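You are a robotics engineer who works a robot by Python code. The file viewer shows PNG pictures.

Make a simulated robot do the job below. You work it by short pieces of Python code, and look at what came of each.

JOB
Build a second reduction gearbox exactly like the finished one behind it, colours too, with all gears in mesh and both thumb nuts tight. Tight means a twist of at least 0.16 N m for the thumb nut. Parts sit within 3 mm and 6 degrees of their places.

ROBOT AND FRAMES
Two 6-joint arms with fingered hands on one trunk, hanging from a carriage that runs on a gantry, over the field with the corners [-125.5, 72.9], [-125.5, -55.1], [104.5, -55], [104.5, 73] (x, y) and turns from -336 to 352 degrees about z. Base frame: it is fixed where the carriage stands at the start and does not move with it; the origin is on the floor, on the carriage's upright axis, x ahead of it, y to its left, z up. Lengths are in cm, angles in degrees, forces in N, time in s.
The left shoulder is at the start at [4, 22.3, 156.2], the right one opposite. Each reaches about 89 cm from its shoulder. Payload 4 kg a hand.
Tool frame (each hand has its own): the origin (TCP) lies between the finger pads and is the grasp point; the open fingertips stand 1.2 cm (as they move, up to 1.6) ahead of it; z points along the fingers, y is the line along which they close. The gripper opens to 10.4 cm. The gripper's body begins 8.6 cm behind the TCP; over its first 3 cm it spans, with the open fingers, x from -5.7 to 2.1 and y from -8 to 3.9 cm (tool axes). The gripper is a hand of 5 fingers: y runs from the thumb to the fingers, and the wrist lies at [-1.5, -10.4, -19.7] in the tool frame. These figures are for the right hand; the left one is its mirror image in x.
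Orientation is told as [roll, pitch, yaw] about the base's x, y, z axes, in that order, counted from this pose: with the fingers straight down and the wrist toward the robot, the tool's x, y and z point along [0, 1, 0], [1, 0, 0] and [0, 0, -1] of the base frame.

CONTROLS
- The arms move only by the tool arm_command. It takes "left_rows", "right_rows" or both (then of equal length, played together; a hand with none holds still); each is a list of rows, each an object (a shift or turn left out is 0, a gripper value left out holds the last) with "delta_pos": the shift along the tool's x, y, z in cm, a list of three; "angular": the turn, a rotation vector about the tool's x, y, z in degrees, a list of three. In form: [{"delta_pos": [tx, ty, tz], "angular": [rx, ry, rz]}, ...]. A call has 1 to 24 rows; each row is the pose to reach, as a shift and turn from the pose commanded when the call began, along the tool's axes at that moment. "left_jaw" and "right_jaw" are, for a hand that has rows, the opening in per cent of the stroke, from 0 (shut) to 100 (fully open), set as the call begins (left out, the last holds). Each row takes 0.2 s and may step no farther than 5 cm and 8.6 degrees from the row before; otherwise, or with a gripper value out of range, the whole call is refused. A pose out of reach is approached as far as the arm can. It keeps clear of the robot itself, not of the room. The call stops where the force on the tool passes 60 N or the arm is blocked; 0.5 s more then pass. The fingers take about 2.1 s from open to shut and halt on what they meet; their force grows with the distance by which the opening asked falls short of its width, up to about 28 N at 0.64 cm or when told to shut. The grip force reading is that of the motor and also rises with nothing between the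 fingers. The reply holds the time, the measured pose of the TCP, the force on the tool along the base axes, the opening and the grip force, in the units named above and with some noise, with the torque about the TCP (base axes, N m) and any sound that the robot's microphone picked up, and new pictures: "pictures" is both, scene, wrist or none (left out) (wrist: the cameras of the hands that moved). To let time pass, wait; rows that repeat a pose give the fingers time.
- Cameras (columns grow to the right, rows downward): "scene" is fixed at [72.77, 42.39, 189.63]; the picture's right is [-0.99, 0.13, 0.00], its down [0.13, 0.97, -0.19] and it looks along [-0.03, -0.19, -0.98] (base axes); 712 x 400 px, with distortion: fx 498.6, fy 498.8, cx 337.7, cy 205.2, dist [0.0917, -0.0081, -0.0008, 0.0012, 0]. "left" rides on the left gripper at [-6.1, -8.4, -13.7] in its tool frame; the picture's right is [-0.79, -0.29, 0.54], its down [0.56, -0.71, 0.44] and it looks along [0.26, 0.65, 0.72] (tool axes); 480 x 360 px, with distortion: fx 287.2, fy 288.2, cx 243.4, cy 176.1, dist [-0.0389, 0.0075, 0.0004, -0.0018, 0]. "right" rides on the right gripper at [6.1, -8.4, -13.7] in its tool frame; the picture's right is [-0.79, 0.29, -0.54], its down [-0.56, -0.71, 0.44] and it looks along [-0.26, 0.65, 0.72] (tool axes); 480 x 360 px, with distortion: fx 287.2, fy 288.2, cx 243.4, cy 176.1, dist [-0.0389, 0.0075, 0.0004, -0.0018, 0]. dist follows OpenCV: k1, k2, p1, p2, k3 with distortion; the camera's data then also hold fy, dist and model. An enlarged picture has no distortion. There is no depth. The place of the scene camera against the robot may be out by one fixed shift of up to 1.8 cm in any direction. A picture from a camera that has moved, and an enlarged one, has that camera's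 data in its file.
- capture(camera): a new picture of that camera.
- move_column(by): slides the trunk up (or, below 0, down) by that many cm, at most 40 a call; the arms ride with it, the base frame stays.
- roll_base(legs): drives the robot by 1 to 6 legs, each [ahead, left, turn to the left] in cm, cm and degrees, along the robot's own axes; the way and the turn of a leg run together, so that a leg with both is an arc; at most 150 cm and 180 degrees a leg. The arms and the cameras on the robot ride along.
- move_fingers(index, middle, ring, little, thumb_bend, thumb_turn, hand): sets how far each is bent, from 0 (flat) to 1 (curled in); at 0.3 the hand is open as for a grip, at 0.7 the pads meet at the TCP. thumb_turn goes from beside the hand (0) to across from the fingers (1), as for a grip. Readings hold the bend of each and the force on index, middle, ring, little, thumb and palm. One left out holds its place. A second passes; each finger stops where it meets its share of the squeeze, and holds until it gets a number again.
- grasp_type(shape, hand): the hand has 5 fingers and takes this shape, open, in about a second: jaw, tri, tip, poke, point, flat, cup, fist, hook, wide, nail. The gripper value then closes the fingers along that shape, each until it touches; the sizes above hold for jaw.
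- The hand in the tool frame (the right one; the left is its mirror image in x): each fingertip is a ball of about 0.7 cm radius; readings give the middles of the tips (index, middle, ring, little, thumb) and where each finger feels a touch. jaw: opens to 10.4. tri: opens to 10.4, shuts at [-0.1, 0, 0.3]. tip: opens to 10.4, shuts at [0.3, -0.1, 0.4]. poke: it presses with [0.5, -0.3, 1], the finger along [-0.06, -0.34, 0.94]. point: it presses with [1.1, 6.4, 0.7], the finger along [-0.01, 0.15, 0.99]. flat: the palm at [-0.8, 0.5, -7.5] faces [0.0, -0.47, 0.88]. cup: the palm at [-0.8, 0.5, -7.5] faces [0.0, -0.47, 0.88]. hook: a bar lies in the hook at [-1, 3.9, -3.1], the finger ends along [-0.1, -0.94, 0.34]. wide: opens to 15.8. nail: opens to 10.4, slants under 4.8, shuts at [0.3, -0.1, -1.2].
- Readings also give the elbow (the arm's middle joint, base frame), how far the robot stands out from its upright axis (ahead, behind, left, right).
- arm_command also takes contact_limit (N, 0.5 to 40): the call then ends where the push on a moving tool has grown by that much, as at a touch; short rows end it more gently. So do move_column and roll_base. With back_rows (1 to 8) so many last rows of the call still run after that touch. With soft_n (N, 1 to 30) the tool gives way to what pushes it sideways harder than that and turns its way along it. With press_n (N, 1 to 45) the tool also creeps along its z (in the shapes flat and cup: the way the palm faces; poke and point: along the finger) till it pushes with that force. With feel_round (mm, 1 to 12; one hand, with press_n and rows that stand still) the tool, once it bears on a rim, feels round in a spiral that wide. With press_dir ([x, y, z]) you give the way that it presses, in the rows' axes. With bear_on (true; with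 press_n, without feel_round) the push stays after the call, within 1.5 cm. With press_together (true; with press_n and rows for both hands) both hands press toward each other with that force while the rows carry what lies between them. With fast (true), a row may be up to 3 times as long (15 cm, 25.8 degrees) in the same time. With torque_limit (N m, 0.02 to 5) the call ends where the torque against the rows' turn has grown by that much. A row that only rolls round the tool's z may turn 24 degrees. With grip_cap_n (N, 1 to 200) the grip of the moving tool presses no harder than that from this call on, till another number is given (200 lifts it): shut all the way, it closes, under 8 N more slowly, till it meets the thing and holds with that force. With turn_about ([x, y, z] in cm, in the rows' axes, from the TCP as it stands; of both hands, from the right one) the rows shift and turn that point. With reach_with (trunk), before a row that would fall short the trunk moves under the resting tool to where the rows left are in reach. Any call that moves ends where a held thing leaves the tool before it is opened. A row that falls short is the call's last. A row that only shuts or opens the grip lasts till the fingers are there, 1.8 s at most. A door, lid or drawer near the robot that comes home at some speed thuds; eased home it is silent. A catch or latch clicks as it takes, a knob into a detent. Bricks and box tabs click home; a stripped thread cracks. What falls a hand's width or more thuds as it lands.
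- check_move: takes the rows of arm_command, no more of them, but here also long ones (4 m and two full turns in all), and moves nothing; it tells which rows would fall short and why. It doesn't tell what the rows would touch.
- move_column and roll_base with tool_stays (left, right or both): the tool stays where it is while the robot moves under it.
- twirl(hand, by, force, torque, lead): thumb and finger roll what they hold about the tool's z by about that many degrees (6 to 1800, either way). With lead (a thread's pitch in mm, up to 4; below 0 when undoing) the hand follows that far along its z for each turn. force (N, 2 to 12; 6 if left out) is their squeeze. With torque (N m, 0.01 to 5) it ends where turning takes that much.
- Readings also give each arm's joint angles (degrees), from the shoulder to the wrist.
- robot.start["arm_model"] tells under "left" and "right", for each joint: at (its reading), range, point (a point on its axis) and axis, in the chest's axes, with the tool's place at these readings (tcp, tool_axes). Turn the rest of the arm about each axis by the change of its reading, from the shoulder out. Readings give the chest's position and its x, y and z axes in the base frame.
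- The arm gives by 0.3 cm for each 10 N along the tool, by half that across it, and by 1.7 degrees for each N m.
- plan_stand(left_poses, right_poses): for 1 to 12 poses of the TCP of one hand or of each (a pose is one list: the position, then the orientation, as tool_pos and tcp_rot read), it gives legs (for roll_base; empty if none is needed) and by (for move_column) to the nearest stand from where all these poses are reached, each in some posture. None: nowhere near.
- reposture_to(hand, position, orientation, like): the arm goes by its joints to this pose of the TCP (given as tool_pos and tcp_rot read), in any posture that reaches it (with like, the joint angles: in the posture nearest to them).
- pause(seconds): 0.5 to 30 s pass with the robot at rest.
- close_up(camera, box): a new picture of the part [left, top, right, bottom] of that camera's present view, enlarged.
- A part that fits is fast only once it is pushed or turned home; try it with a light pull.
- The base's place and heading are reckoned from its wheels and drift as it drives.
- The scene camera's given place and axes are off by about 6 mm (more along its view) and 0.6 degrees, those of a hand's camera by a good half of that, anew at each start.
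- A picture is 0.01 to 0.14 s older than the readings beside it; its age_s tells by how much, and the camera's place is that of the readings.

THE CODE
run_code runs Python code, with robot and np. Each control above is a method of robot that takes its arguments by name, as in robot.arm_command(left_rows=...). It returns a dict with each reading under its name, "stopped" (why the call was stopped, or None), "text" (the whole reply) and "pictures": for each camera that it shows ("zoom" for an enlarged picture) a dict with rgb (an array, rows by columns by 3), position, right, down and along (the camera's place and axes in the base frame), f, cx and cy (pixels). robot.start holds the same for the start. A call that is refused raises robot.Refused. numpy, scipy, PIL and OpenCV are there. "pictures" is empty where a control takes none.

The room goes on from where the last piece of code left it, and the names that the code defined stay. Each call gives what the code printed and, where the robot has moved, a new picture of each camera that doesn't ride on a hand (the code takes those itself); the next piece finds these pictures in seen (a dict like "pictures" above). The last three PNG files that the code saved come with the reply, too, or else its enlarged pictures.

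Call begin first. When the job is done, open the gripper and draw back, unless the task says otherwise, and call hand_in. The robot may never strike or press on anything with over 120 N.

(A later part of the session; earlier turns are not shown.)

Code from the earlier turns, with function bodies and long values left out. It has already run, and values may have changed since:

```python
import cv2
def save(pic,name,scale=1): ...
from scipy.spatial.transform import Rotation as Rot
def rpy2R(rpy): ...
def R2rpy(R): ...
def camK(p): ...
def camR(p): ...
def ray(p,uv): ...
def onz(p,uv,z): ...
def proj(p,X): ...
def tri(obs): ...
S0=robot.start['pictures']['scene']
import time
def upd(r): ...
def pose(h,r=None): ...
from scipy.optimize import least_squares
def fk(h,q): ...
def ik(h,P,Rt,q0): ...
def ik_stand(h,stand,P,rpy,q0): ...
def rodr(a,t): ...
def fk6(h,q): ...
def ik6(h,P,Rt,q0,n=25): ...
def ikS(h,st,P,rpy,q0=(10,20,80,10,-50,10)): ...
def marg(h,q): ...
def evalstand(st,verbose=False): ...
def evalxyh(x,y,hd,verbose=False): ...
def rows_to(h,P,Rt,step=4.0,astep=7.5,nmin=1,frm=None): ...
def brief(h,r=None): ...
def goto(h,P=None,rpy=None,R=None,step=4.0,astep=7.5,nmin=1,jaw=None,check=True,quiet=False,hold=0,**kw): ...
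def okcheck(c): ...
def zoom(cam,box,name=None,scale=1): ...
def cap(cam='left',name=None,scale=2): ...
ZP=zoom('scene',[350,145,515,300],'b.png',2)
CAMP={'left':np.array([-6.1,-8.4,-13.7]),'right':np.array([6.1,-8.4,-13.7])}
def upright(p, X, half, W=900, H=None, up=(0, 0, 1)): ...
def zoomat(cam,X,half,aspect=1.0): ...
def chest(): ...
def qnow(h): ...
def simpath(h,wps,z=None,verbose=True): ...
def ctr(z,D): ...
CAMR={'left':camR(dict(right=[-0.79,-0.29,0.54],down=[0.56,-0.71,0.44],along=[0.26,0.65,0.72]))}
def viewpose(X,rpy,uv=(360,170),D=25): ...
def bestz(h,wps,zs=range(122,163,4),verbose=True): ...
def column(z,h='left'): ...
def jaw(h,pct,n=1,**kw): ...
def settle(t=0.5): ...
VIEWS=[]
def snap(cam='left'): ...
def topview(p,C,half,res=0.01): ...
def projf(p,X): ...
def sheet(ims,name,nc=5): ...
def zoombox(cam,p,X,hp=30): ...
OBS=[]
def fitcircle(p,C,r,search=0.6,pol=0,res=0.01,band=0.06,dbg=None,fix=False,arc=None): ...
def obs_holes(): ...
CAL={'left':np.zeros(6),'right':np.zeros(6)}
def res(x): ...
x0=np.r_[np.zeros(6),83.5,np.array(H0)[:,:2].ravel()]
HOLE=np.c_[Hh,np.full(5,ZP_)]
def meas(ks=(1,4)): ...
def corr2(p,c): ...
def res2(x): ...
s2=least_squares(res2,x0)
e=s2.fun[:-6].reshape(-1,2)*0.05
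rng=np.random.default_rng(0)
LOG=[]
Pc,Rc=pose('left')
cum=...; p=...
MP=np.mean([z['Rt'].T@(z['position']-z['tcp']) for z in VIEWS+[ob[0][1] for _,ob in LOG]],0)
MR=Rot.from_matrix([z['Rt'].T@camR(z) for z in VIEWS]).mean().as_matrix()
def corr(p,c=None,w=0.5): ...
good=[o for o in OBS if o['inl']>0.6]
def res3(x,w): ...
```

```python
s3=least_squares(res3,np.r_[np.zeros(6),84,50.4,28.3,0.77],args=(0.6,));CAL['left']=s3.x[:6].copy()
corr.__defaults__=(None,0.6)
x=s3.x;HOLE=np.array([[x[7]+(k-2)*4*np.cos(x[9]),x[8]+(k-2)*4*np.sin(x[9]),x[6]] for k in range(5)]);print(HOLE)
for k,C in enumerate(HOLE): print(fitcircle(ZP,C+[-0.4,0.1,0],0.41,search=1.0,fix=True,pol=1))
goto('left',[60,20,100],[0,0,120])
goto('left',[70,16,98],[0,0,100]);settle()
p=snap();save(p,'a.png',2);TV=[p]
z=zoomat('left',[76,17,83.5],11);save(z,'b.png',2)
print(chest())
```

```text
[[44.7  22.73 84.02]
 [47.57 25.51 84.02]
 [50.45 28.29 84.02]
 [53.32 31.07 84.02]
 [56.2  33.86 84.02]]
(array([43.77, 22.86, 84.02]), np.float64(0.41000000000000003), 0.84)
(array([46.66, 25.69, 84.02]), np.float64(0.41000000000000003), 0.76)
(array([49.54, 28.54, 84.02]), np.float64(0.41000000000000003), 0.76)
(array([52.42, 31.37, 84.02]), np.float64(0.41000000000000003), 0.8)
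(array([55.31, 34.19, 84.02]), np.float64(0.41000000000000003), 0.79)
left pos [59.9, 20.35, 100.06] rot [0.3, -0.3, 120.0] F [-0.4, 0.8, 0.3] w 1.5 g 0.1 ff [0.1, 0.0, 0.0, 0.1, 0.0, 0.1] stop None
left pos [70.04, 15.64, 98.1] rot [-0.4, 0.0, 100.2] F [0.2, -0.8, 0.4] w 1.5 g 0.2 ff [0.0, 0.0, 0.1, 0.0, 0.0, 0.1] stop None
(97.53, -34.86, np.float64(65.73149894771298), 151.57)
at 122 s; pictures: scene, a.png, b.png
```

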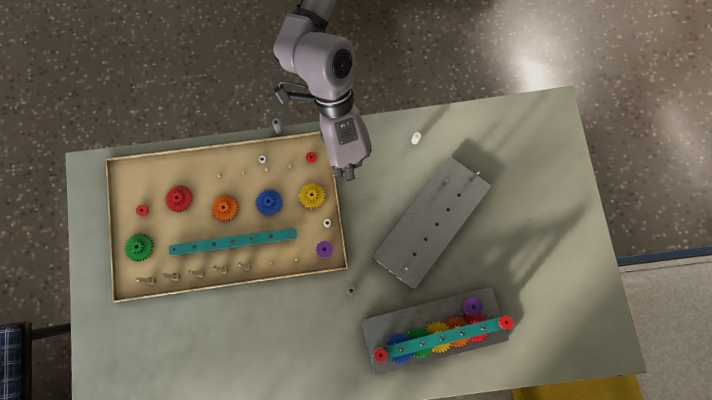

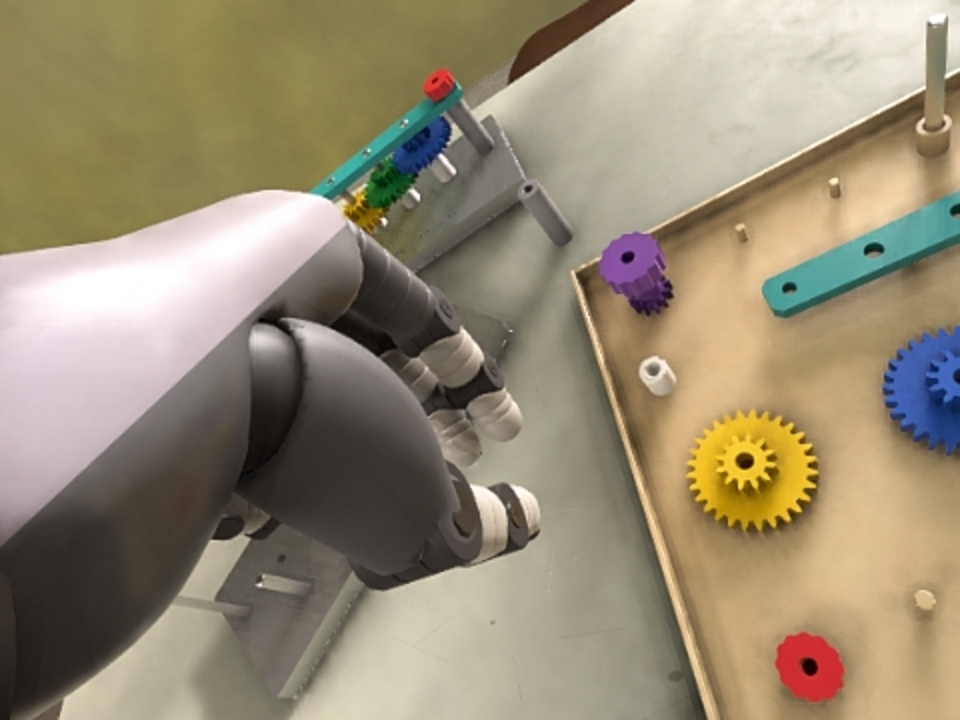

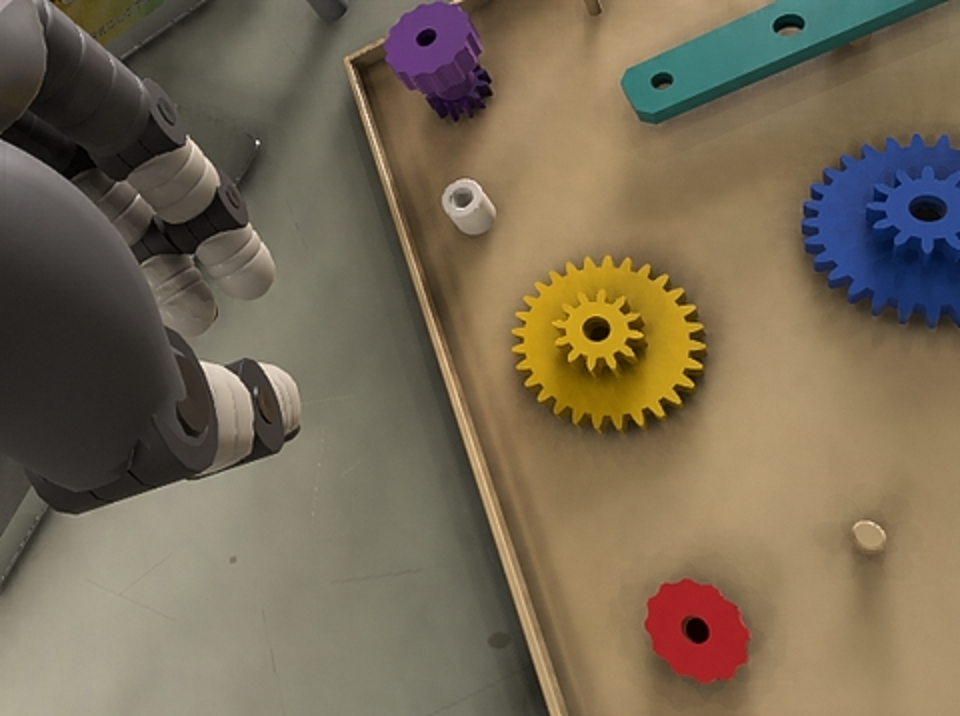

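```python
def sc2b(X):
    X=np.array(X,float);d=X[:2]-[49.54,28.54];a=np.radians(-0.4)
    return np.r_[[50.45,28.29]+np.array([[np.cos(a),-np.sin(a)],[np.sin(a),np.cos(a)]])@d,X[2]]
IT={}
for k,(u,v,z_) in dict(green=(138.3,246.4,84.5),red=(177.1,197.5,84.5),orange=(223.3,207.2,84.5),blue=(268,201,84.5),yellow=(312,194.5,84.5),nut1=(142,210.5,84),nut2=(311,157,84),
  purple=(325,249.5,87),spA=(262,159,83.5),spB=(327,223.3,84.3),spC=(347,138,85),spD=(416.5,135.5,85.7),pil1=(276,121.5,87.7),pil2=(351,290.5,87.7),
  b0=(173,249.5,83.5),b6=(292,233.5,83.5),b3=(233,241.5,83.5),s0=(139.5,278.7,91),s1=(165,275,91),s2=(190,271.5,91),s3=(215,268,91),s4=(240,264.5,91)).items():
    IT[k]=sc2b(onz(S0,(u,v),z_))
def handmask(uv):
    u,v=uv
    return u<275 and v>85 and not (v<85+ (u-170)*1.1 and u>170)
SUR=[]
def survey(keys=None):
    settle();p=snap();q=corr(p);vi=len(SUR);got={}
    for k,C in IT.items():
        if keys and k not in keys: continue
        uv=projf(q,C)[0];D=(C-q['position'])@q['along']
        if D<5 or np.linalg.norm(C-q['position'])>48 or handmask(uv) or not(12<uv[0]<468 and 12<uv[1]<348): continue
        got[k]=zoombox('left',q,C,hp=max(30,min(50,3.6/D*287)) if k in('green','red','orange','blue','yellow') else 30)
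    SUR.append((p,got));print(vi,list(got))
survey()
wps=[([80,16,98],[0,0,90]),([92,16,98],[0,0,80]),([102,16,98],[0,0,65])]
print(bestz('left',wps))
```

```text
0 ['yellow', 'nut2', 'purple', 'spB', 'pil2', 'b6']
[(-200, 122), (-200, 126), (-200, 130), (-200, 134), (-200, 138), (1.4, 142), (3.5, 146), (5.5, 150), (7.4, 154), (9.1, 158), (10.7, 162)]
(10.7, 162)
at 123 s; pictures: scene, 346_zoom.png, 347_zoom.png, 348_zoom.png
```

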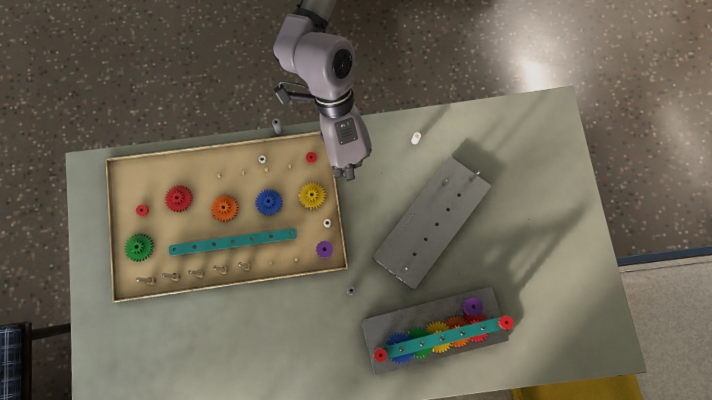

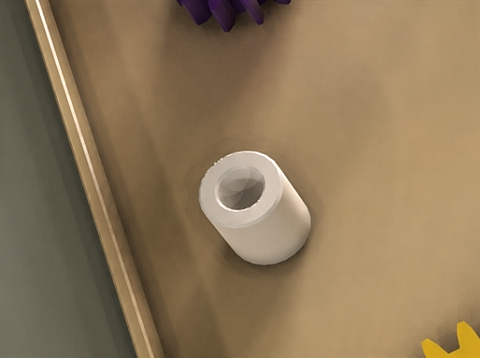

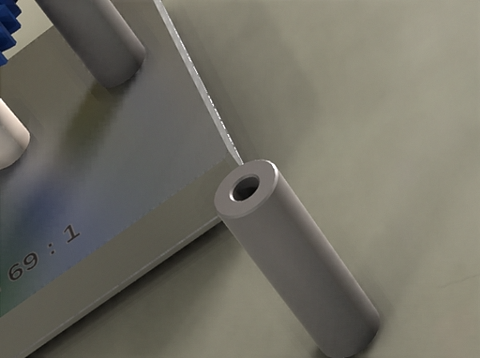

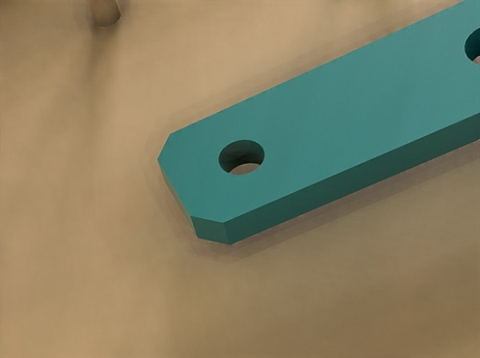

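```python
for P,rp in [([79,14,98],[0,0,100]),([78,20,98],[0,0,60]),([88,18,98],[0,0,80]),([97,16,98],[0,0,65]),([103,22,98],[0,0,60]),([100,24,99],[0,15,55]),([94,26,99],[0,10,75]),([84,27,99],[0,0,70])]:
    m=simpath('left',[(P,rp)],verbose=False)
    if m<2: print('skip',P,rp,m);continue
    goto('left',P,rp,quiet=True);survey()
sheet([s_[0]['rgb'] for s_ in SUR],'a.png',3)
```

```text
1 ['blue', 'yellow', 'nut2', 'purple', 'spA', 'pil2', 'b6', 'b3', 's3', 's4']
2 ['orange', 'blue', 'yellow', 'b0', 'b6', 'b3', 's2', 's3', 's4']
3 ['orange', 'blue', 'b0', 'b3', 's0', 's1', 's2', 's3', 's4']
4 ['green', 'red', 'orange', 'nut1', 'b0', 's0', 's1']
5 ['green', 'red', 'nut1', 'b0', 's0']
6 ['green', 'red', 'orange', 'nut1', 'b0', 's0', 's1']
7 ['green', 'orange', 'b0', 'b3', 's0', 's1', 's2', 's3']
8 ['blue', 'b6', 'b3', 's1', 's2', 's3', 's4']
at 135 s; pictures: scene, a.png
```

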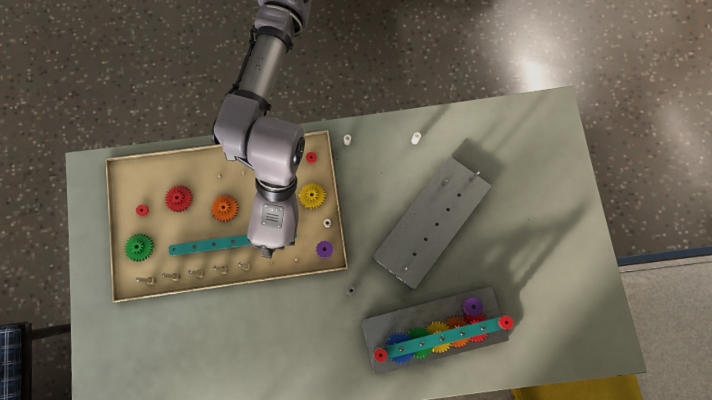

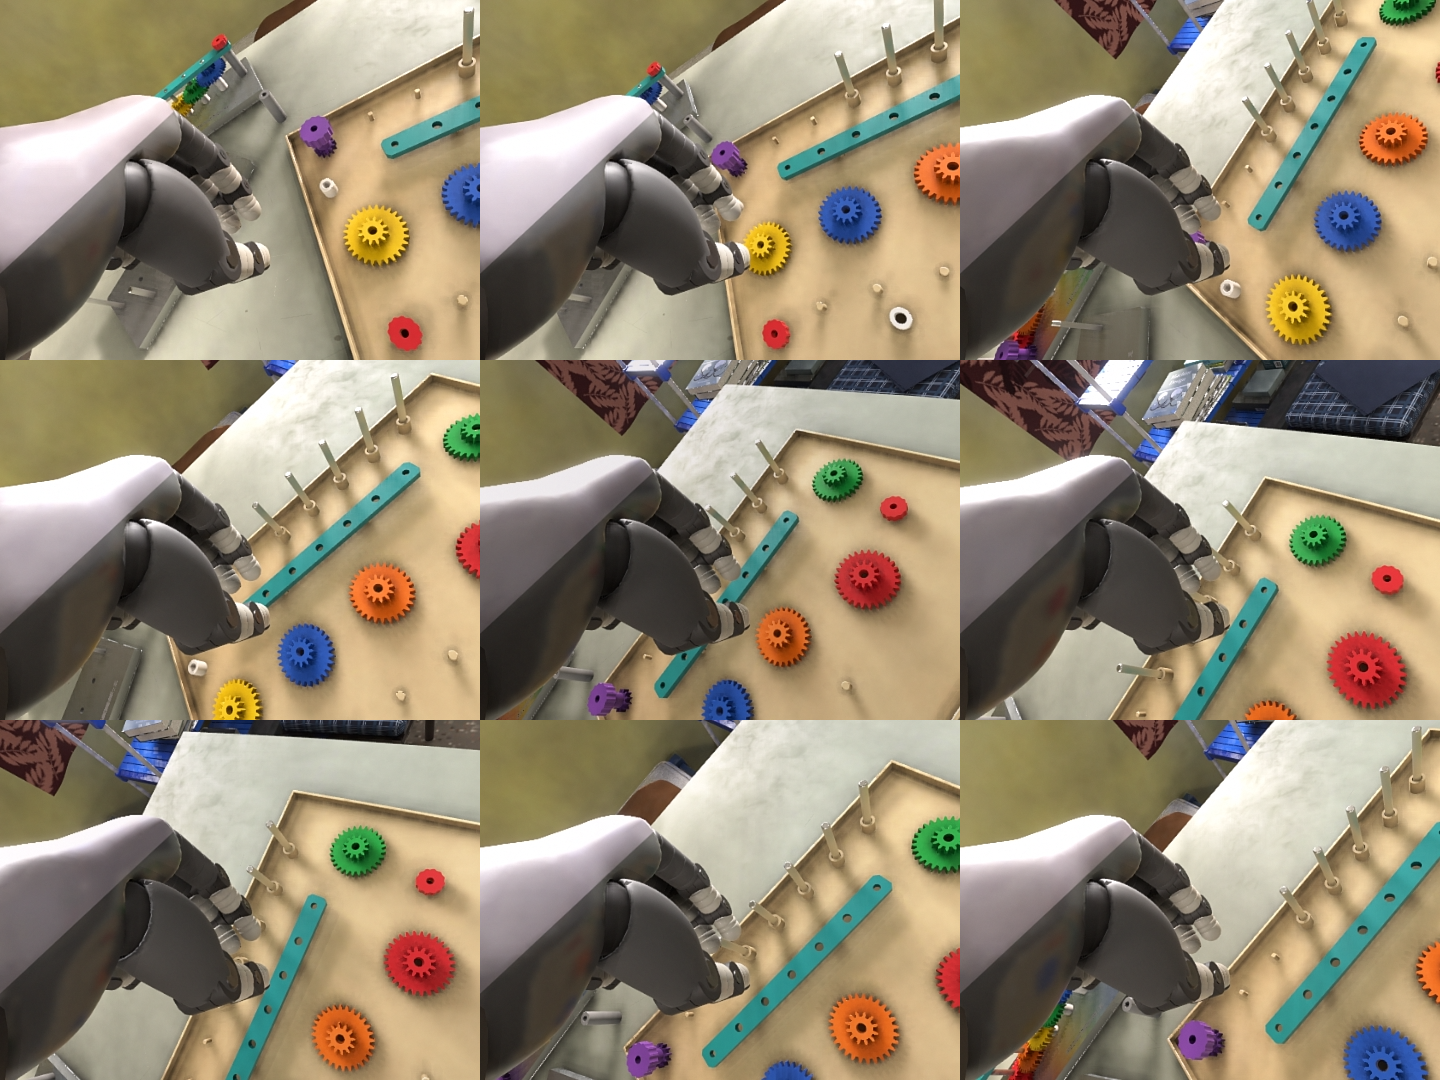

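```python
u_=np.array([np.cos(x[9]),np.sin(x[9]),0]);v_=np.array([-u_[1],u_[0],0])
IT['stA']=HOLE[0]-4.4*u_+[0,0,6.9];IT['stB']=HOLE[4]+4.4*u_+[0,0,6.9]
IT['pin']=sc2b(onz(ZP,(773/2,203/2),84.02))+[0,0,3.5];print(IT['pin'],IT['stA'],IT['stB'])
print(sc2b(onz(ZP,(908/2,180/2),84.02)))
for P,rp in [([80,14,99],[0,0,85]),([80,6,99],[0,0,85]),([73,5,99],[0,0,95]),([72,10,99],[0,0,70]),([64,6,98],[0,0,110]),([58,8,98],[0,0,135]),([50,8,97],[0,0,145]),([47,12,97],[0,0,140]),([44,16,97],[0,0,150]),([54,26,98],[0,0,130]),([60,32,98],[0,0,120])]:
    m=simpath('left',[(P,rp)],verbose=False)
    if m<2: print('skip',P,rp,m);continue
    try: goto('left',P,rp,quiet=True)
    except RuntimeError as e: print(P,e);continue
    survey()
sheet([s_[0]['rgb'] for s_ in SUR[9:]],'a.png',3)
```

```text
[47.42 19.94 87.52] [41.54 19.67 90.92] [59.36 36.91 90.92]
[41.57 19.76 84.02]
9 ['orange', 'blue', 'spA', 'b0', 'b6', 'b3', 's2', 's3', 's4']
10 ['orange', 'blue', 'spA', 'pil1', 'b0', 'b6', 'b3', 's3', 's4']
11 ['orange', 'blue', 'yellow', 'nut2', 'purple', 'spA', 'spB', 'pil1', 'b6', 'b3']
12 ['orange', 'blue', 'yellow', 'nut2', 'spA', 'b6', 'b3', 's4']
13 ['yellow', 'nut2', 'purple', 'spB', 'spC', 'pil2', 'b6', 'stB']
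14 ['spC', 'pin']
15 ['spD', 'stA', 'pin']
16 ['spD', 'stA', 'pin']
17 ['stA', 'pin']
18 ['stB']
19 ['pil2', 'stB']
at 153 s; pictures: scene, a.png
```

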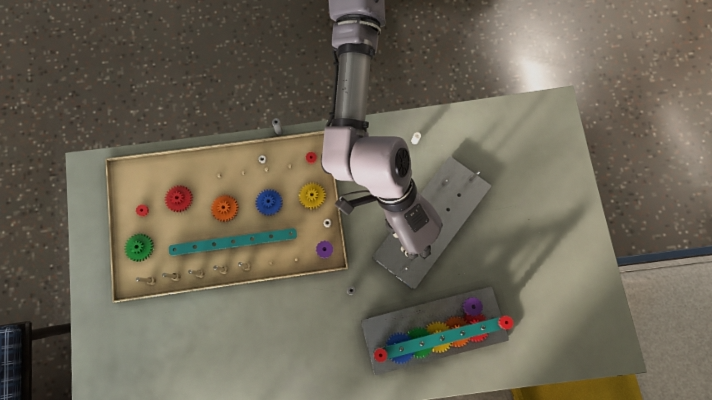

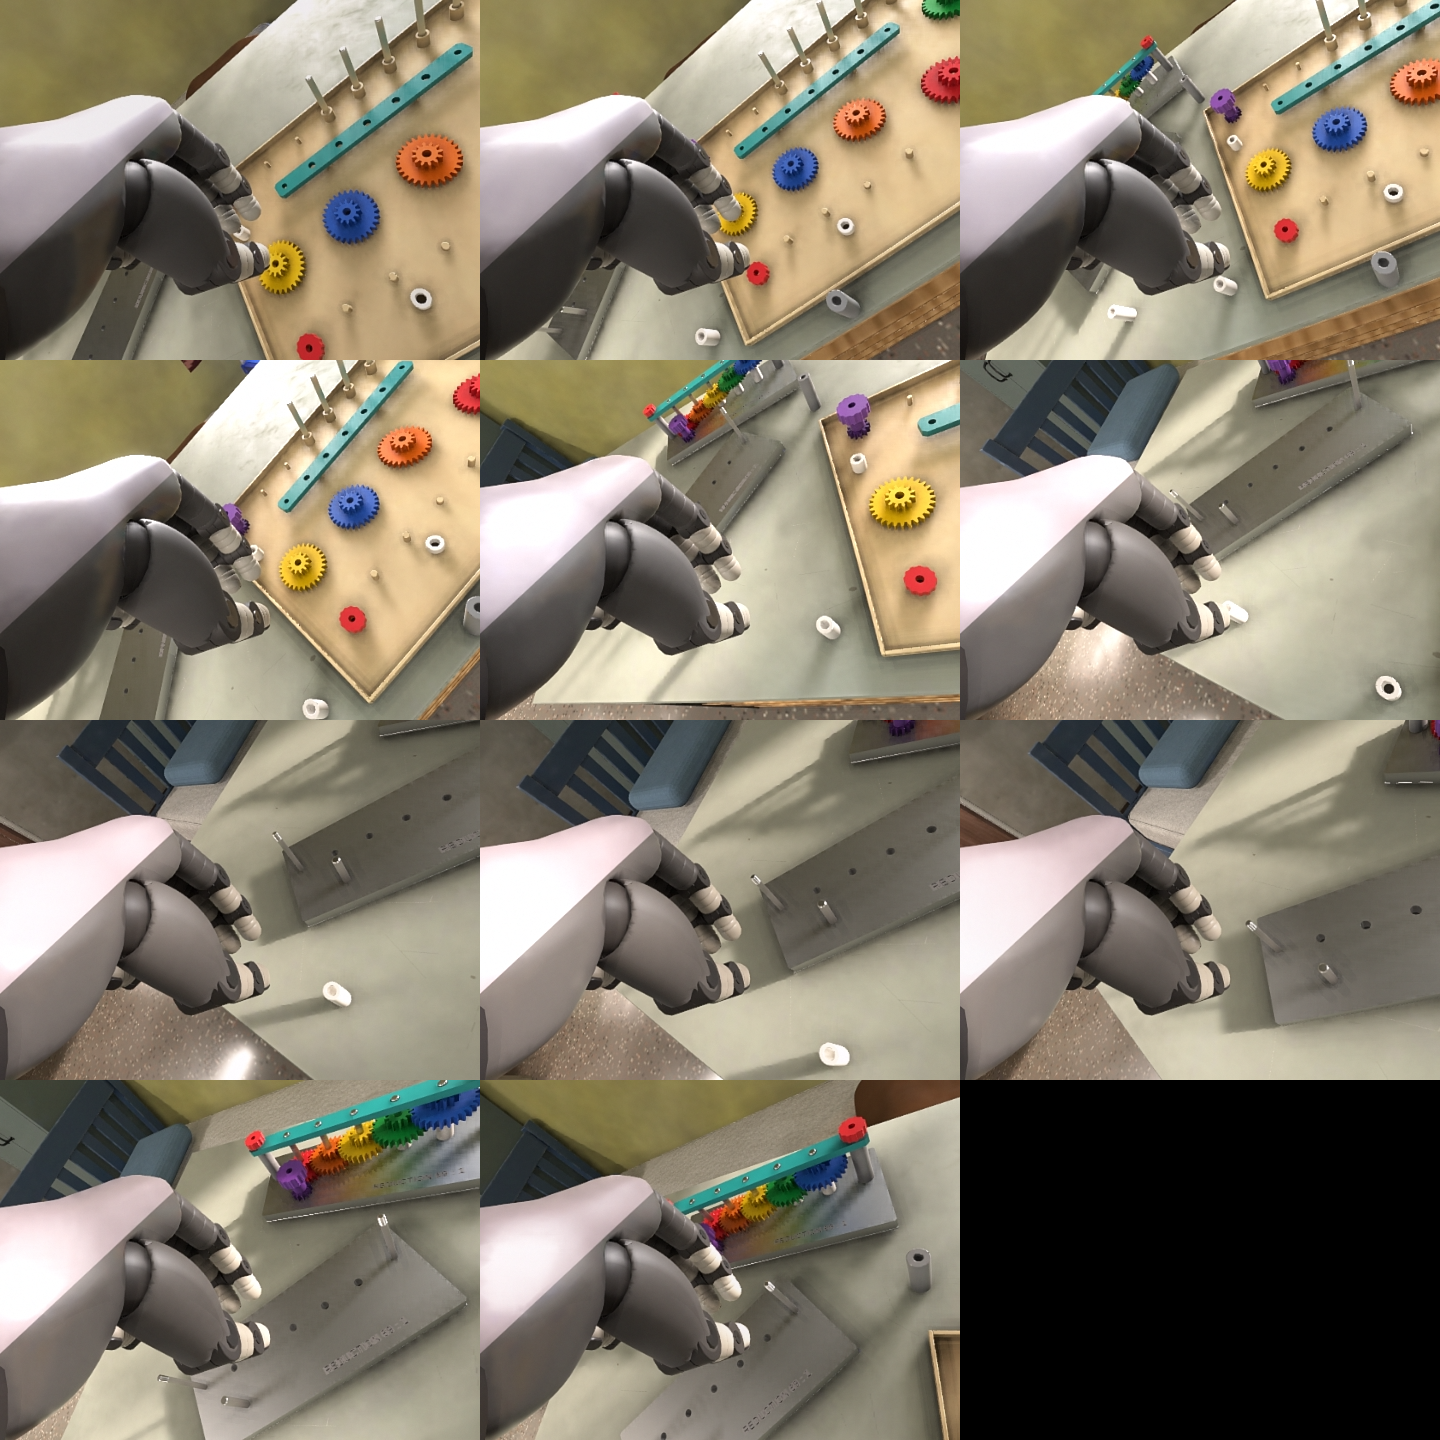

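```python
RAD=dict(green=.42,red=.42,orange=.42,blue=.42,yellow=.42,nut1=.3,nut2=.3,purple=.42,spA=.43,spB=.43,spC=.43,spD=.43,pil1=.35,pil2=.35,b0=.34,b6=.34,b3=.43,s0=.28,s1=.28,s2=.28,s3=.28,s4=.28,stA=.2,stB=.2,pin=.28)
FIT={}
def fititem(k,search=0.8,dbg=None,pol=0,fix=False,minin=0.55):
    ob=[]
    for vi,(p,got) in enumerate(SUR):
        if got.get(k) is None: continue
        q=corr(got[k]);W,rr,inl=fitcircle(q,IT[k],RAD[k],search=search,pol=pol,dbg=dbg,fix=fix)
        if dbg is not None: cv2.putText(dbg[-1],'%s %d'%(k,vi),(3,14),0,0.5,(255,255,255),1)
        if inl>minin: ob.append((vi,q,projf(q,W)[0],rr,inl))
    while len(ob)>=2:
        X,e=tri([(o[1],o[2]) for o in ob])
        if max(e)>0.2 and len(ob)>2: ob.pop(int(np.argmax(e)));continue
        print(k,X,'d',X-IT[k],e,'r',np.round([o[3] for o in ob],2),[o[0] for o in ob]);FIT[k]=ob;return X
    print(k,'too few',[(o[0],onz(o[1],o[2],IT[k][2]),o[3]) for o in ob])
dbg=[];NEW={}
for k in ('green','red','orange','blue','yellow','nut1','nut2','purple','b0','b3','b6'): NEW[k]=fititem(k,dbg=dbg)
sheet([cv2.resize(d,(130,130),interpolation=cv2.INTER_AREA) for d in dbg],'a.png',11)
dbg=[]
for k in ('spA','spB','spC','spD','pil1','pil2','s0','s1','s2','s3','s4','stA','stB','pin'): NEW[k]=fititem(k,dbg=dbg)
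sheet([cv2.resize(d,(150,150),interpolation=cv2.INTER_AREA) for d in dbg],'b.png',10)
```

```text
green [113.83  24.24  84.12] d [ 0.55  0.13 -0.38] [0.03, 0.01, 0.07, 0.07] r [0.41 0.41 0.41 0.41] [4, 5, 6, 7]
red [104.86  14.82  84.42] d [ 0.27  0.01 -0.08] [0.01, 0.01, 0.0] r [0.42 0.42 0.41] [4, 5, 6]
orange [95.3  18.39 83.94] d [ 0.18  0.1  -0.56] [0.02, 0.04, 0.12, 0.08, 0.04, 0.08, 0.03, 0.08, 0.08] r [0.41 0.42 0.42 0.42 0.41 0.41 0.41 0.41 0.41] [2, 3, 4, 6, 7, 9, 10, 11, 12]
blue [85.66 18.41 83.96] d [ 0.12  0.13 -0.54] [0.06, 0.05, 0.04, 0.04, 0.09, 0.02, 0.07, 0.06] r [0.42 0.42 0.42 0.4  0.42 0.41 0.41 0.41] [1, 2, 3, 8, 9, 10, 11, 12]
yellow [76.12 18.22 84.06] d [ 0.13  0.03 -0.44] [0.08, 0.05, 0.06, 0.07, 0.05, 0.09] r [0.42 0.42 0.42 0.42 0.42 0.41] [0, 1, 2, 11, 12, 13]
nut1 [112.48  16.4   83.8 ] d [ 0.25 -0.07 -0.2 ] [0.01, 0.01, 0.01] r [0.33 0.33 0.33] [4, 5, 6]
nut2 [75.21  9.68 83.6 ] d [ 0.11 -0.01 -0.4 ] [0.07, 0.04, 0.07, 0.04, 0.06] r [0.28 0.33 0.33 0.33 0.33] [0, 1, 11, 12, 13]
purple [74.95 30.57 86.68] d [ 0.15 -0.08 -0.32] [0.06, 0.02, 0.07, 0.13] r [0.42 0.41 0.41 0.41] [0, 1, 11, 13]
b0 [106.27  26.03  83.68] d [-0.34  0.38  0.18] [0.04, 0.03, 0.12, 0.07, 0.07, 0.02, 0.06, 0.06] r [0.36 0.37 0.37 0.37 0.37 0.37 0.36 0.36] [2, 3, 4, 5, 6, 7, 9, 10]
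b3 [93.96 26.08 83.69] d [-0.05  0.32  0.19] [0.05, 0.05, 0.05, 0.05, 0.03, 0.09, 0.03, 0.06, 0.06] r [0.46 0.46 0.46 0.46 0.46 0.46 0.45 0.45 0.45] [1, 2, 3, 7, 8, 9, 10, 11, 12]
b6 [81.66 26.14 83.72] d [0.29 0.29 0.22] [0.05, 0.08, 0.06, 0.05, 0.08, 0.04, 0.08, 0.04, 0.12] r [0.37 0.37 0.37 0.37 0.37 0.37 0.37 0.37 0.36] [0, 1, 2, 8, 9, 10, 11, 12, 13]
spA [86.    8.47 83.24] d [ 0.14 -0.01 -0.26] [0.06, 0.09, 0.03, 0.1, 0.05] r [0.39 0.37 0.45 0.45 0.45] [1, 9, 10, 11, 12]
spB [73.61 24.8  84.01] d [-0.03 -0.05 -0.29] [0.04, 0.06, 0.1] r [0.42 0.42 0.45] [0, 11, 13]
spC [66.59  6.93 84.19] d [-0.11  0.1  -0.81] [0.02, 0.02] r [0.45 0.41] [13, 14]
spD too few [(15, array([51.78,  8.83, 85.7 ]), np.float64(0.4065715155721232))]
pil1 [81.59  2.24 87.11] d [ 0.14  0.31 -0.59] [0.03, 0.03] r [0.34 0.34] [10, 11]
pil2 [70.61 39.79 87.23] d [-0.13  0.16 -0.47] [0.07, 0.08, 0.12, 0.05] r [0.33 0.33 0.32 0.34] [0, 1, 13, 19]
s0 [111.7   31.65  90.18] d [ 0.72  0.14 -0.82] [0.08, 0.06, 0.05, 0.1, 0.03] r [0.26 0.27 0.27 0.29 0.28] [3, 4, 5, 6, 7]
s1 [106.67  31.61  90.11] d [ 0.51  0.09 -0.89] [0.04, 0.11, 0.08, 0.02, 0.07] r [0.27 0.28 0.29 0.29 0.29] [3, 4, 6, 7, 8]
s2 [101.65  31.67  90.2 ] d [ 0.28  0.1  -0.8 ] [0.0, 0.0] r [0.27 0.29] [3, 7]
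s3 [96.72 31.66 90.15] d [ 0.18  0.07 -0.85] [0.03, 0.01, 0.02] r [0.27 0.26 0.28] [3, 7, 8]
s4 [91.82 31.5  90.29] d [ 0.15 -0.12 -0.71] [0.02, 0.02] r [0.27 0.29] [2, 3]
stA [41.49 19.94 90.79] d [-0.04  0.27 -0.14] [0.07, 0.04, 0.05] r [0.19 0.2  0.19] [15, 16, 17]
stB [59.22 37.05 90.94] d [-0.15  0.13  0.02] [0.03, 0.03] r [0.19 0.19] [18, 19]
pin [47.4  19.94 87.69] d [-0.01  0.    0.17] [0.03, 0.07, 0.01, 0.05] r [0.3  0.29 0.3  0.3 ] [14, 15, 16, 17]
at 153 s; pictures: a.png, b.png
```

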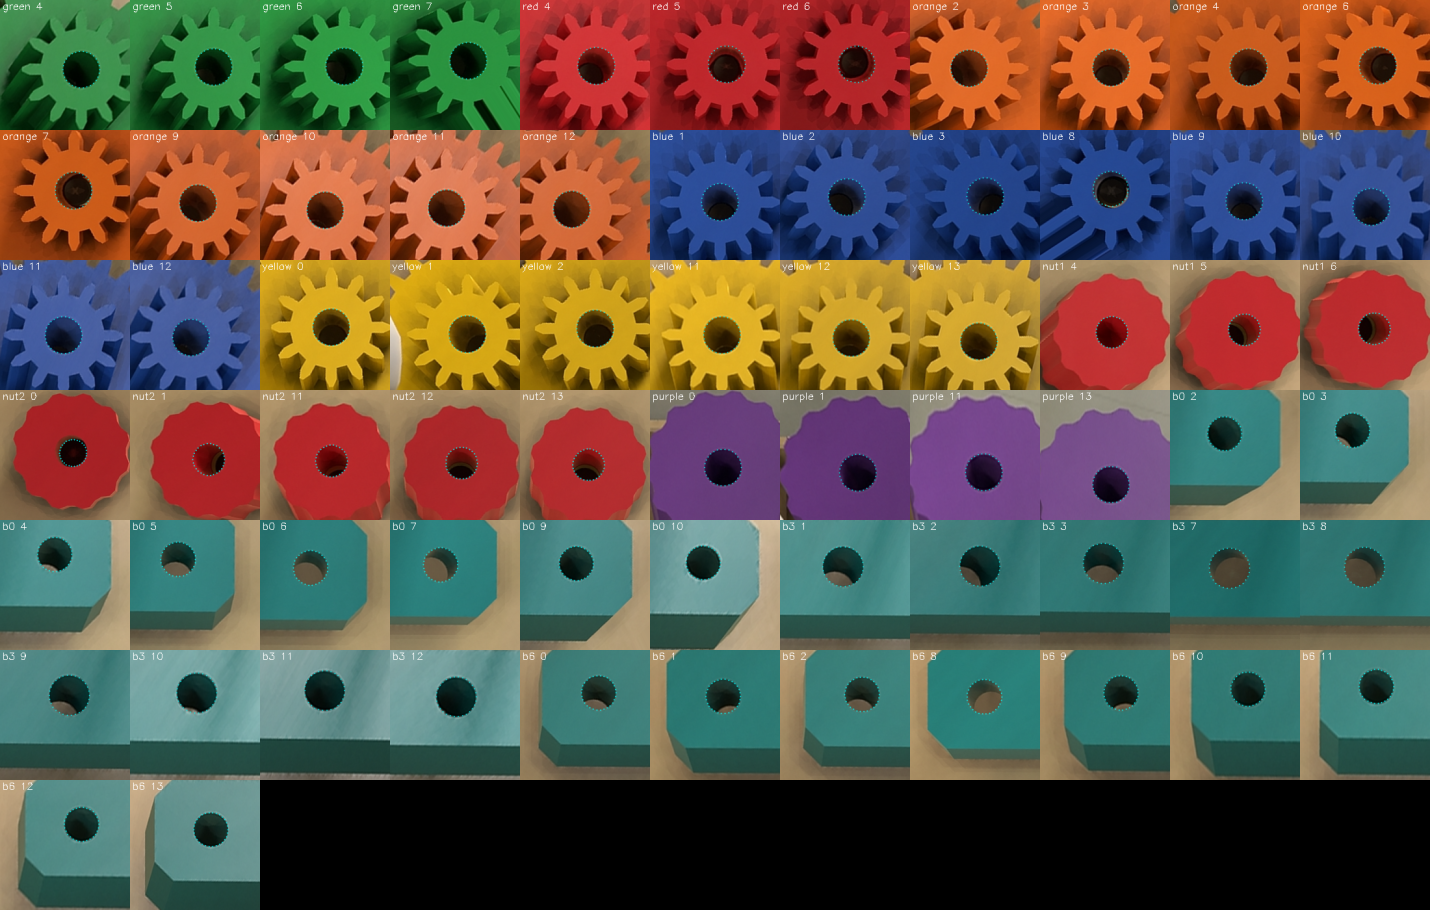

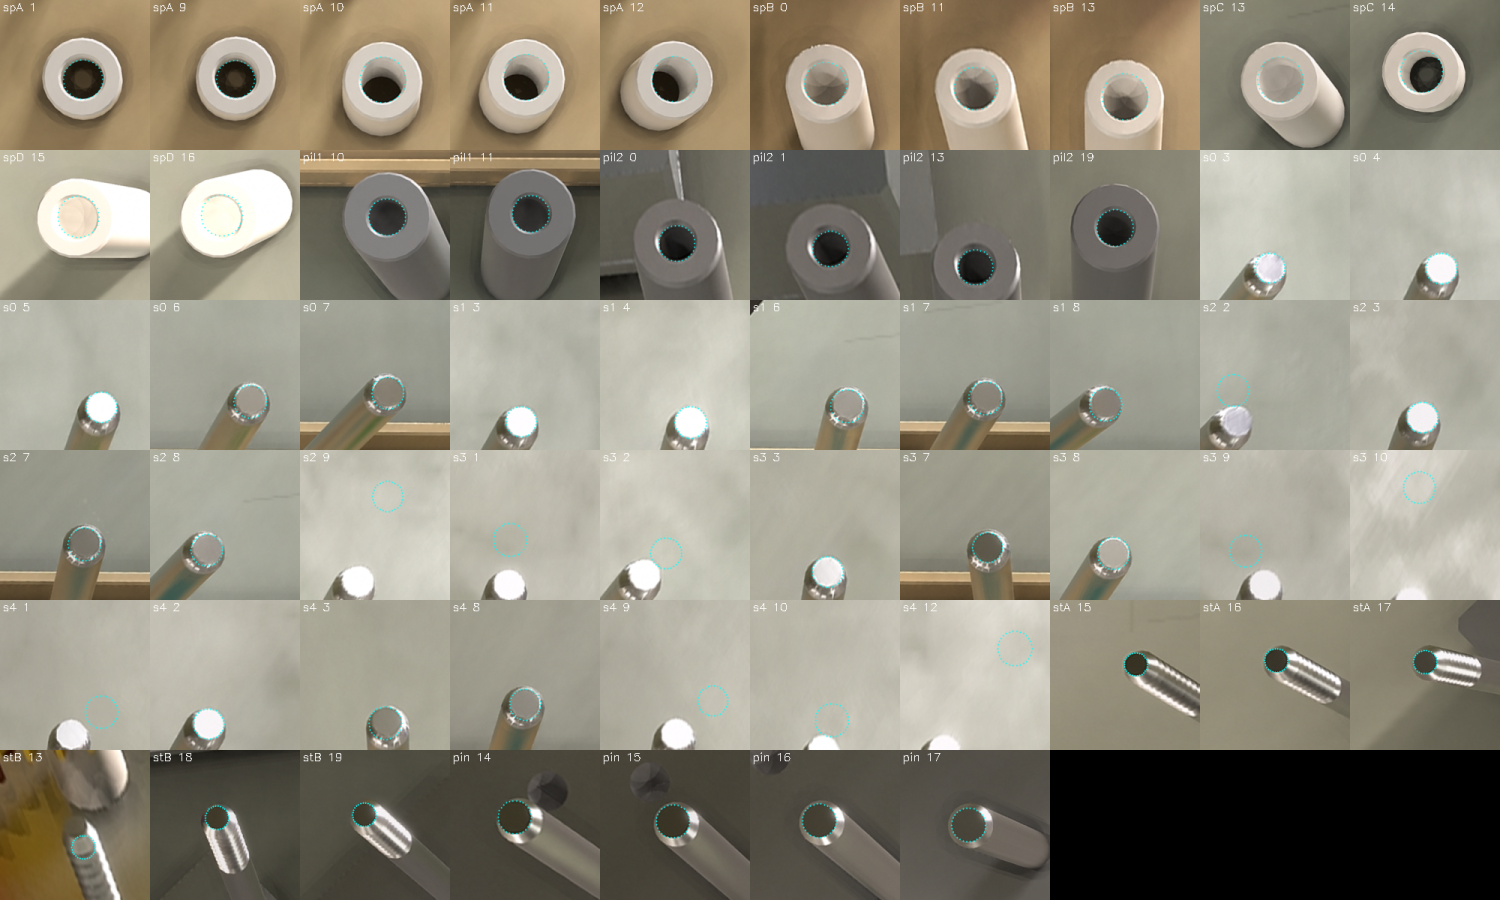

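```python
for k,X in NEW.items():
    if X is not None: IT[k]=X
IT['spD']=np.array([51.6,8.9,85.3]);IT['red'][2]=84.05
for k in ('nut1','nut2'): RAD[k]=0.33
for k in ('s0','s1','s2','s3','s4'): RAD[k]=0.275
for k in ('spA','spB','spC','spD'): RAD[k]=0.73
for k in ('pil1','pil2'): RAD[k]=0.78
dbg=[]
for k in ('spA','spB','spC','spD','pil1','pil2','s0','s1','s2','s3','s4','nut2'): NEW[k]=fititem(k,search=0.35,dbg=dbg,minin=0.45)
sheet([cv2.resize(d,(130,130),interpolation=cv2.INTER_AREA) for d in dbg],'a.png',11)
for vi in (7,8,3):
    q=corr(SUR[vi][0]);xs=[]
    for j in range(-2,3):
        W,rr,inl=fitcircle(q,IT['b3']+[4.03*j,0,0],0.45,search=0.3,fix=True,pol=0);xs.append(W[0])
    print(np.diff(xs),(xs[-1]-xs[0])/4)
ims=[upright(corr(SUR[13][1]['b6']),IT['b6'],4,450)['rgb'],upright(corr(SUR[10][1]['b3']),IT['b3'],4,450)['rgb'],upright(corr(SUR[11][1]['b3']),IT['b3'],4,450)['rgb'],
 upright(corr(SUR[13][1]['yellow']),IT['yellow'],4,450)['rgb'],upright(corr(SUR[13][1]['purple']),IT['purple']-[0,0,2],4,450)['rgb'],upright(corr(SUR[4][1]['nut1']),IT['nut1'],3,450)['rgb']]
sheet(ims,'b.png',3)
```

```text
spA [86.    8.51 83.17] d [ 0.01  0.04 -0.07] [0.06, 0.08, 0.02, 0.09, 0.03] r [0.79 0.77 0.76 0.76 0.75] [1, 9, 10, 11, 12]
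spB [73.6  24.84 84.01] d [-0.01  0.04 -0.01] [0.05, 0.07, 0.12] r [0.76 0.75 0.75] [0, 11, 13]
spC [66.71  6.83 84.65] d [ 0.12 -0.1   0.46] [0.01, 0.01] r [0.77 0.77] [13, 14]
spD [51.53  8.78 85.33] d [-0.07 -0.12  0.03] [0.05, 0.05] r [0.75 0.76] [15, 16]
pil1 [81.6   2.25 87.21] d [0.01 0.01 0.1 ] [0.03, 0.03] r [0.83 0.82] [10, 11]
pil2 [70.61 39.79 87.27] d [-0.    0.    0.04] [0.07, 0.08, 0.13, 0.05] r [0.8  0.8  0.79 0.8 ] [0, 1, 13, 19]
s0 [111.7   31.65  90.18] d [ 0.  0. -0.] [0.08, 0.06, 0.05, 0.1, 0.03] r [0.27 0.28 0.28 0.3  0.29] [3, 4, 5, 6, 7]
s1 [106.67  31.62  90.11] d [ 0.    0.01 -0.01] [0.03, 0.11, 0.08, 0.02, 0.07] r [0.28 0.29 0.3  0.3  0.29] [3, 4, 6, 7, 8]
s2 [101.69  31.73  90.06] d [ 0.04  0.07 -0.13] [0.02, 0.05, 0.03, 0.04, 0.07] r [0.28 0.28 0.29 0.29 0.29] [2, 3, 7, 8, 9]
s3 [96.75 31.67 90.08] d [ 0.03  0.01 -0.07] [0.08, 0.03, 0.05, 0.05, 0.02, 0.08, 0.04] r [0.28 0.28 0.28 0.27 0.29 0.28 0.29] [1, 2, 3, 7, 8, 9, 10]
s4 [91.87 31.65 90.11] d [ 0.05  0.15 -0.18] [0.07, 0.04, 0.08, 0.02, 0.09, 0.03, 0.07] r [0.28 0.28 0.29 0.28 0.28 0.29 0.29] [1, 2, 3, 8, 9, 10, 12]
nut2 [75.2   9.7  83.56] d [-0.01  0.02 -0.04] [0.09, 0.05, 0.07, 0.05, 0.06] r [0.33 0.33 0.33 0.33 0.33] [0, 1, 11, 12, 13]
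[4.09 4.06 4.07 4.05] 4.067022122847558
[4.06 4.04 4.04 4.02] 4.038984470012956
[4.1  4.02 4.06 4.06] 4.06105426241097
at 153 s; pictures: a.png, b.png
```

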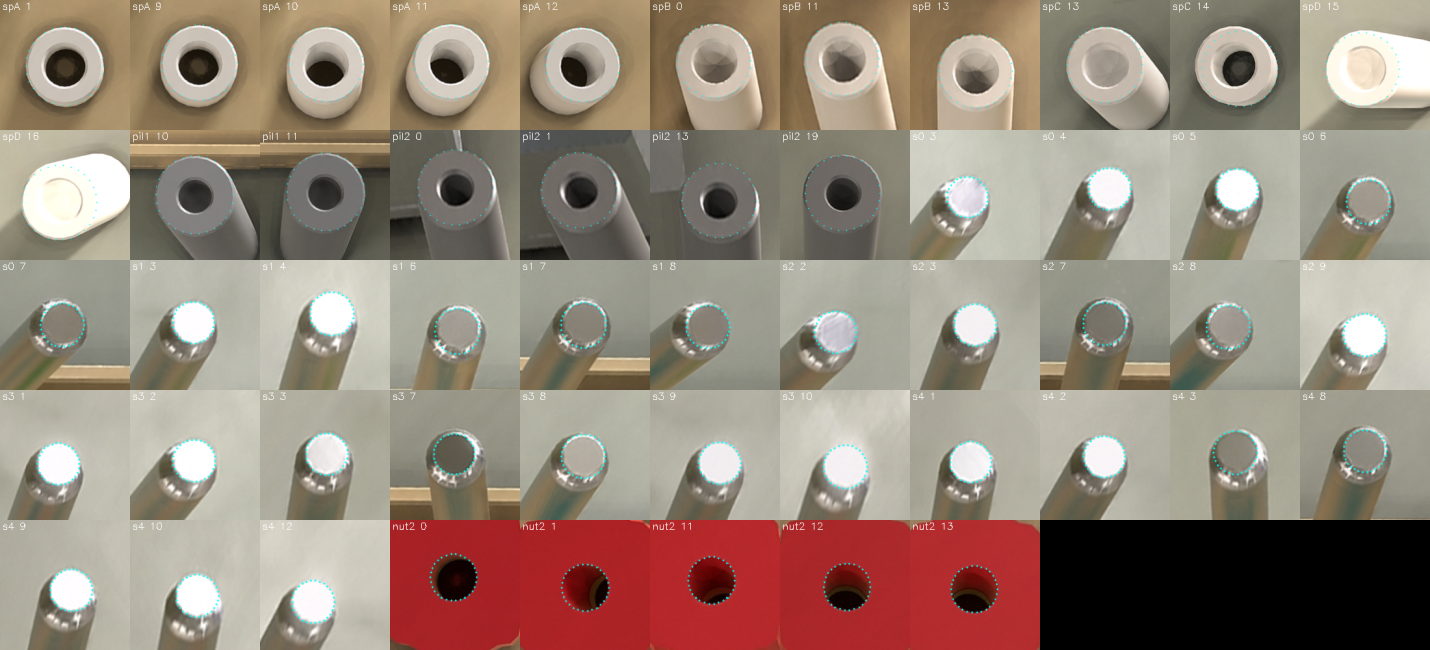

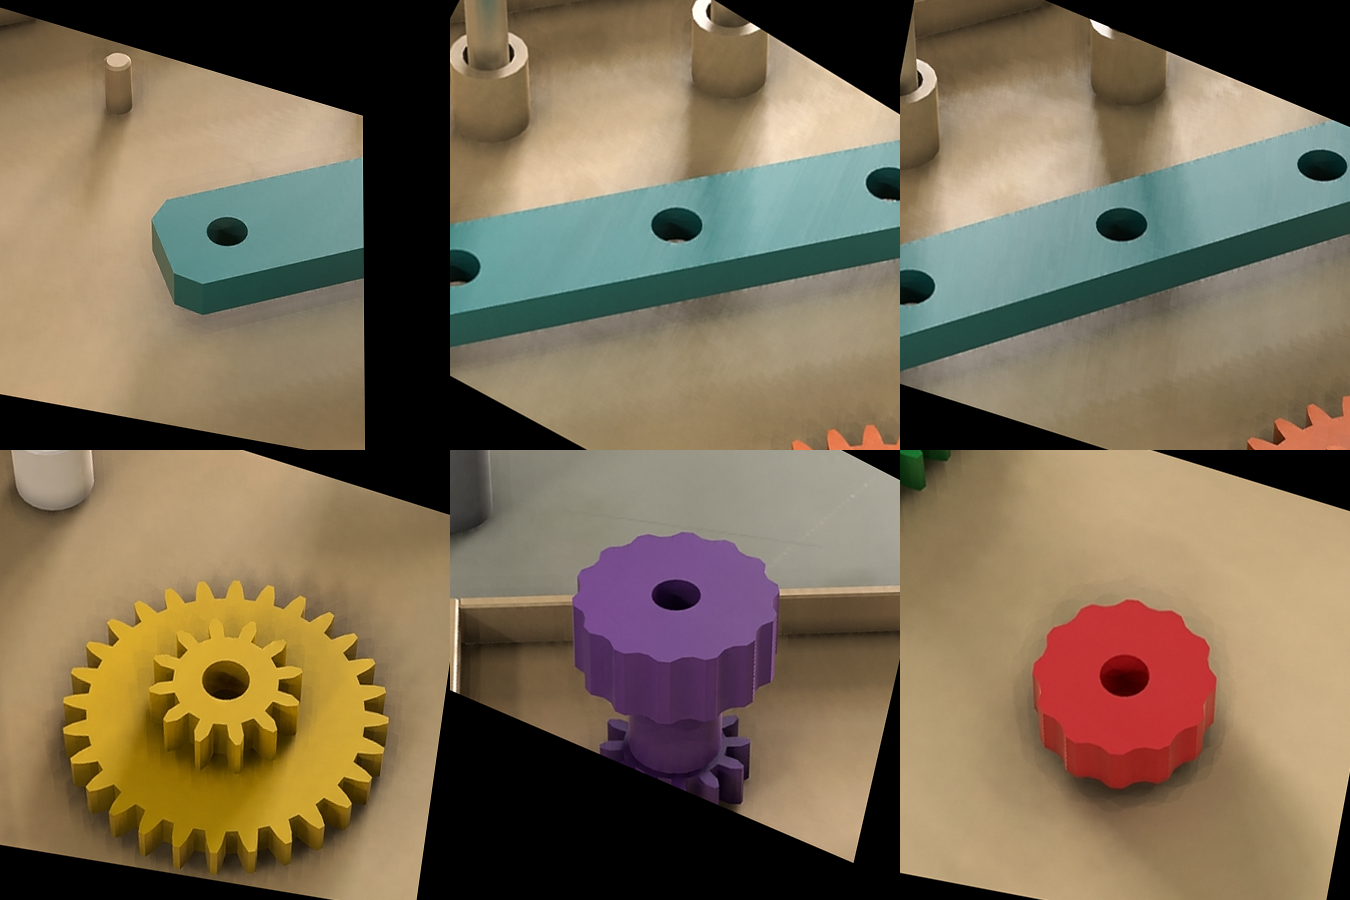

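```python
keys=[k for k in FIT]
obsA=[(k,('s',o[0]),SUR[o[0]][1][k],o[2]) for k in keys for o in FIT[k]]
obsH=[(o['k'],('h',o['v']),o['z'],o['uv']) for o in good]
vids=sorted(set(o[1] for o in obsA+obsH),key=str);vix={v:i for i,v in enumerate(vids)}
pre=[]
for k,v,z,uv in obsA+obsH:
    q=corr(z,np.zeros(6));pre.append((k,vix[v],q['position'],camR(q),np.array([(uv[0]-z['cx'])/z['f'],(uv[1]-z['cy'])/z['f']])))
nk=len(keys);kix={k:i for i,k in enumerate(keys)}
def unpack(x): return x[:6],x[6:11],x[11:11+3*nk].reshape(-1,3),x[11+3*nk:].reshape(-1,3)
def resG(x):
    c,pl,Xs,dv=unpack(x);dR=Rot.from_rotvec(np.radians(c[3:])).as_matrix();out=[]
    for k,v,pos,R,n in pre:
        X=Xs[kix[k]] if k in kix else np.array([pl[0]+(int(k[1])-2)*pl[4]*np.cos(pl[3]),pl[1]+(int(k[1])-2)*pl[4]*np.sin(pl[3]),pl[2]])
        cc=(X-(pos+R@c[:3]+dv[v]))@(R@dR);out+=list((cc[:2]-n*cc[2])/0.025)
    cen=np.array(pl[:2]);u=np.array([np.cos(pl[3]),np.sin(pl[3])])
    L=np.linalg.norm(Xs[kix['b0']]-Xs[kix['b6']])/2
    out+=list((Xs[kix['stA']][:2]-(cen-L*u))/0.03)+list((Xs[kix['stB']][:2]-(cen+L*u))/0.03)+[(Xs[kix['stA']][2]-Xs[kix['stB']][2])/0.02]
    gz=[Xs[kix[g]][2] for g in ('green','red','orange','blue','yellow')];out+=list((np.array(gz)-np.mean(gz))/0.04)
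    gz=[Xs[kix['s%d'%g]][2] for g in range(5)];out+=list((np.array(gz)-np.mean(gz))/0.04)
    out+=[(Xs[kix['nut1']][2]-Xs[kix['nut2']][2])/0.04,(Xs[kix['pil1']][2]-Xs[kix['pil2']][2])/0.04]
    return np.r_[out,dv.ravel()/0.05,c[:3]/0.3,c[3:]/0.4]
x0=np.r_[CAL['left'],50.45,28.29,84,0.77,4.04,np.array([NEW[k] if NEW.get(k) is not None else IT[k] for k in keys]).ravel(),np.zeros(3*len(vids))]
t=time.time();sg=least_squares(resG,x0,loss='soft_l1',max_nfev=15);print(time.time()-t)
c,pl,Xs,dv=unpack(sg.x);sd=np.sqrt(np.diag(np.linalg.inv(sg.jac.T@sg.jac)))
print('cal',c,sd[:6]);print('plate',pl,np.degrees(pl[3]),sd[6:11]);print('view sd',dv.std(0),'res',(sg.fun[:2*len(pre)]*0.025).std())
for k in keys: print(k,Xs[kix[k]],sd[11+3*kix[k]:14+3*kix[k]])
```

```text
11.380617141723633
cal [ 0.11  0.11 -0.27  0.56  0.04 -0.5 ] [0.09 0.08 0.1  0.08 0.08 0.06]
plate [50.44 28.33 83.9   0.77  4.02] 44.2344162579396 [0.06 0.05 0.1  0.   0.01]
view sd [0.04 0.04 0.03] res 0.008237968931931237
green [113.91  24.33  83.98] [0.07 0.07 0.14]
red [104.9   14.88  84.  ] [0.06 0.06 0.14]
orange [95.3  18.37 83.99] [0.05 0.05 0.13]
blue [85.66 18.38 83.99] [0.05 0.05 0.13]
yellow [76.13 18.22 84.  ] [0.05 0.05 0.13]
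nut1 [112.62  16.49  83.46] [0.07 0.06 0.14]
nut2 [75.23  9.69 83.46] [0.05 0.05 0.14]
purple [74.95 30.6  86.63] [0.06 0.09 0.14]
b0 [106.26  26.02  83.75] [0.06 0.07 0.13]
b3 [93.96 26.05 83.78] [0.06 0.06 0.13]
b6 [81.66 26.07 83.8 ] [0.06 0.06 0.13]
spA [86.02  8.49 83.17] [0.05 0.05 0.15]
spB [73.63 24.78 84.02] [0.06 0.1  0.16]
spC [66.72  6.8  84.72] [0.06 0.07 0.31]
pil1 [81.61  2.15 87.36] [0.06 0.05 0.15]
pil2 [70.64 39.7  87.36] [0.07 0.09 0.14]
s0 [111.69  31.73  90.15] [0.07 0.08 0.14]
s1 [106.62  31.61  90.17] [0.07 0.08 0.13]
s2 [101.64  31.72  90.15] [0.07 0.08 0.13]
s3 [96.7  31.64 90.15] [0.06 0.07 0.13]
s4 [91.81 31.62 90.17] [0.06 0.08 0.13]
stA [41.63 19.8  90.95] [0.06 0.06 0.12]
stB [59.26 36.93 91.  ] [0.06 0.06 0.13]
pin [47.43 19.87 87.75] [0.07 0.07 0.15]
spD [51.55  8.74 85.38] [0.12 0.06 0.38]
at 153 s; pictures: none, as the robot has not moved
```

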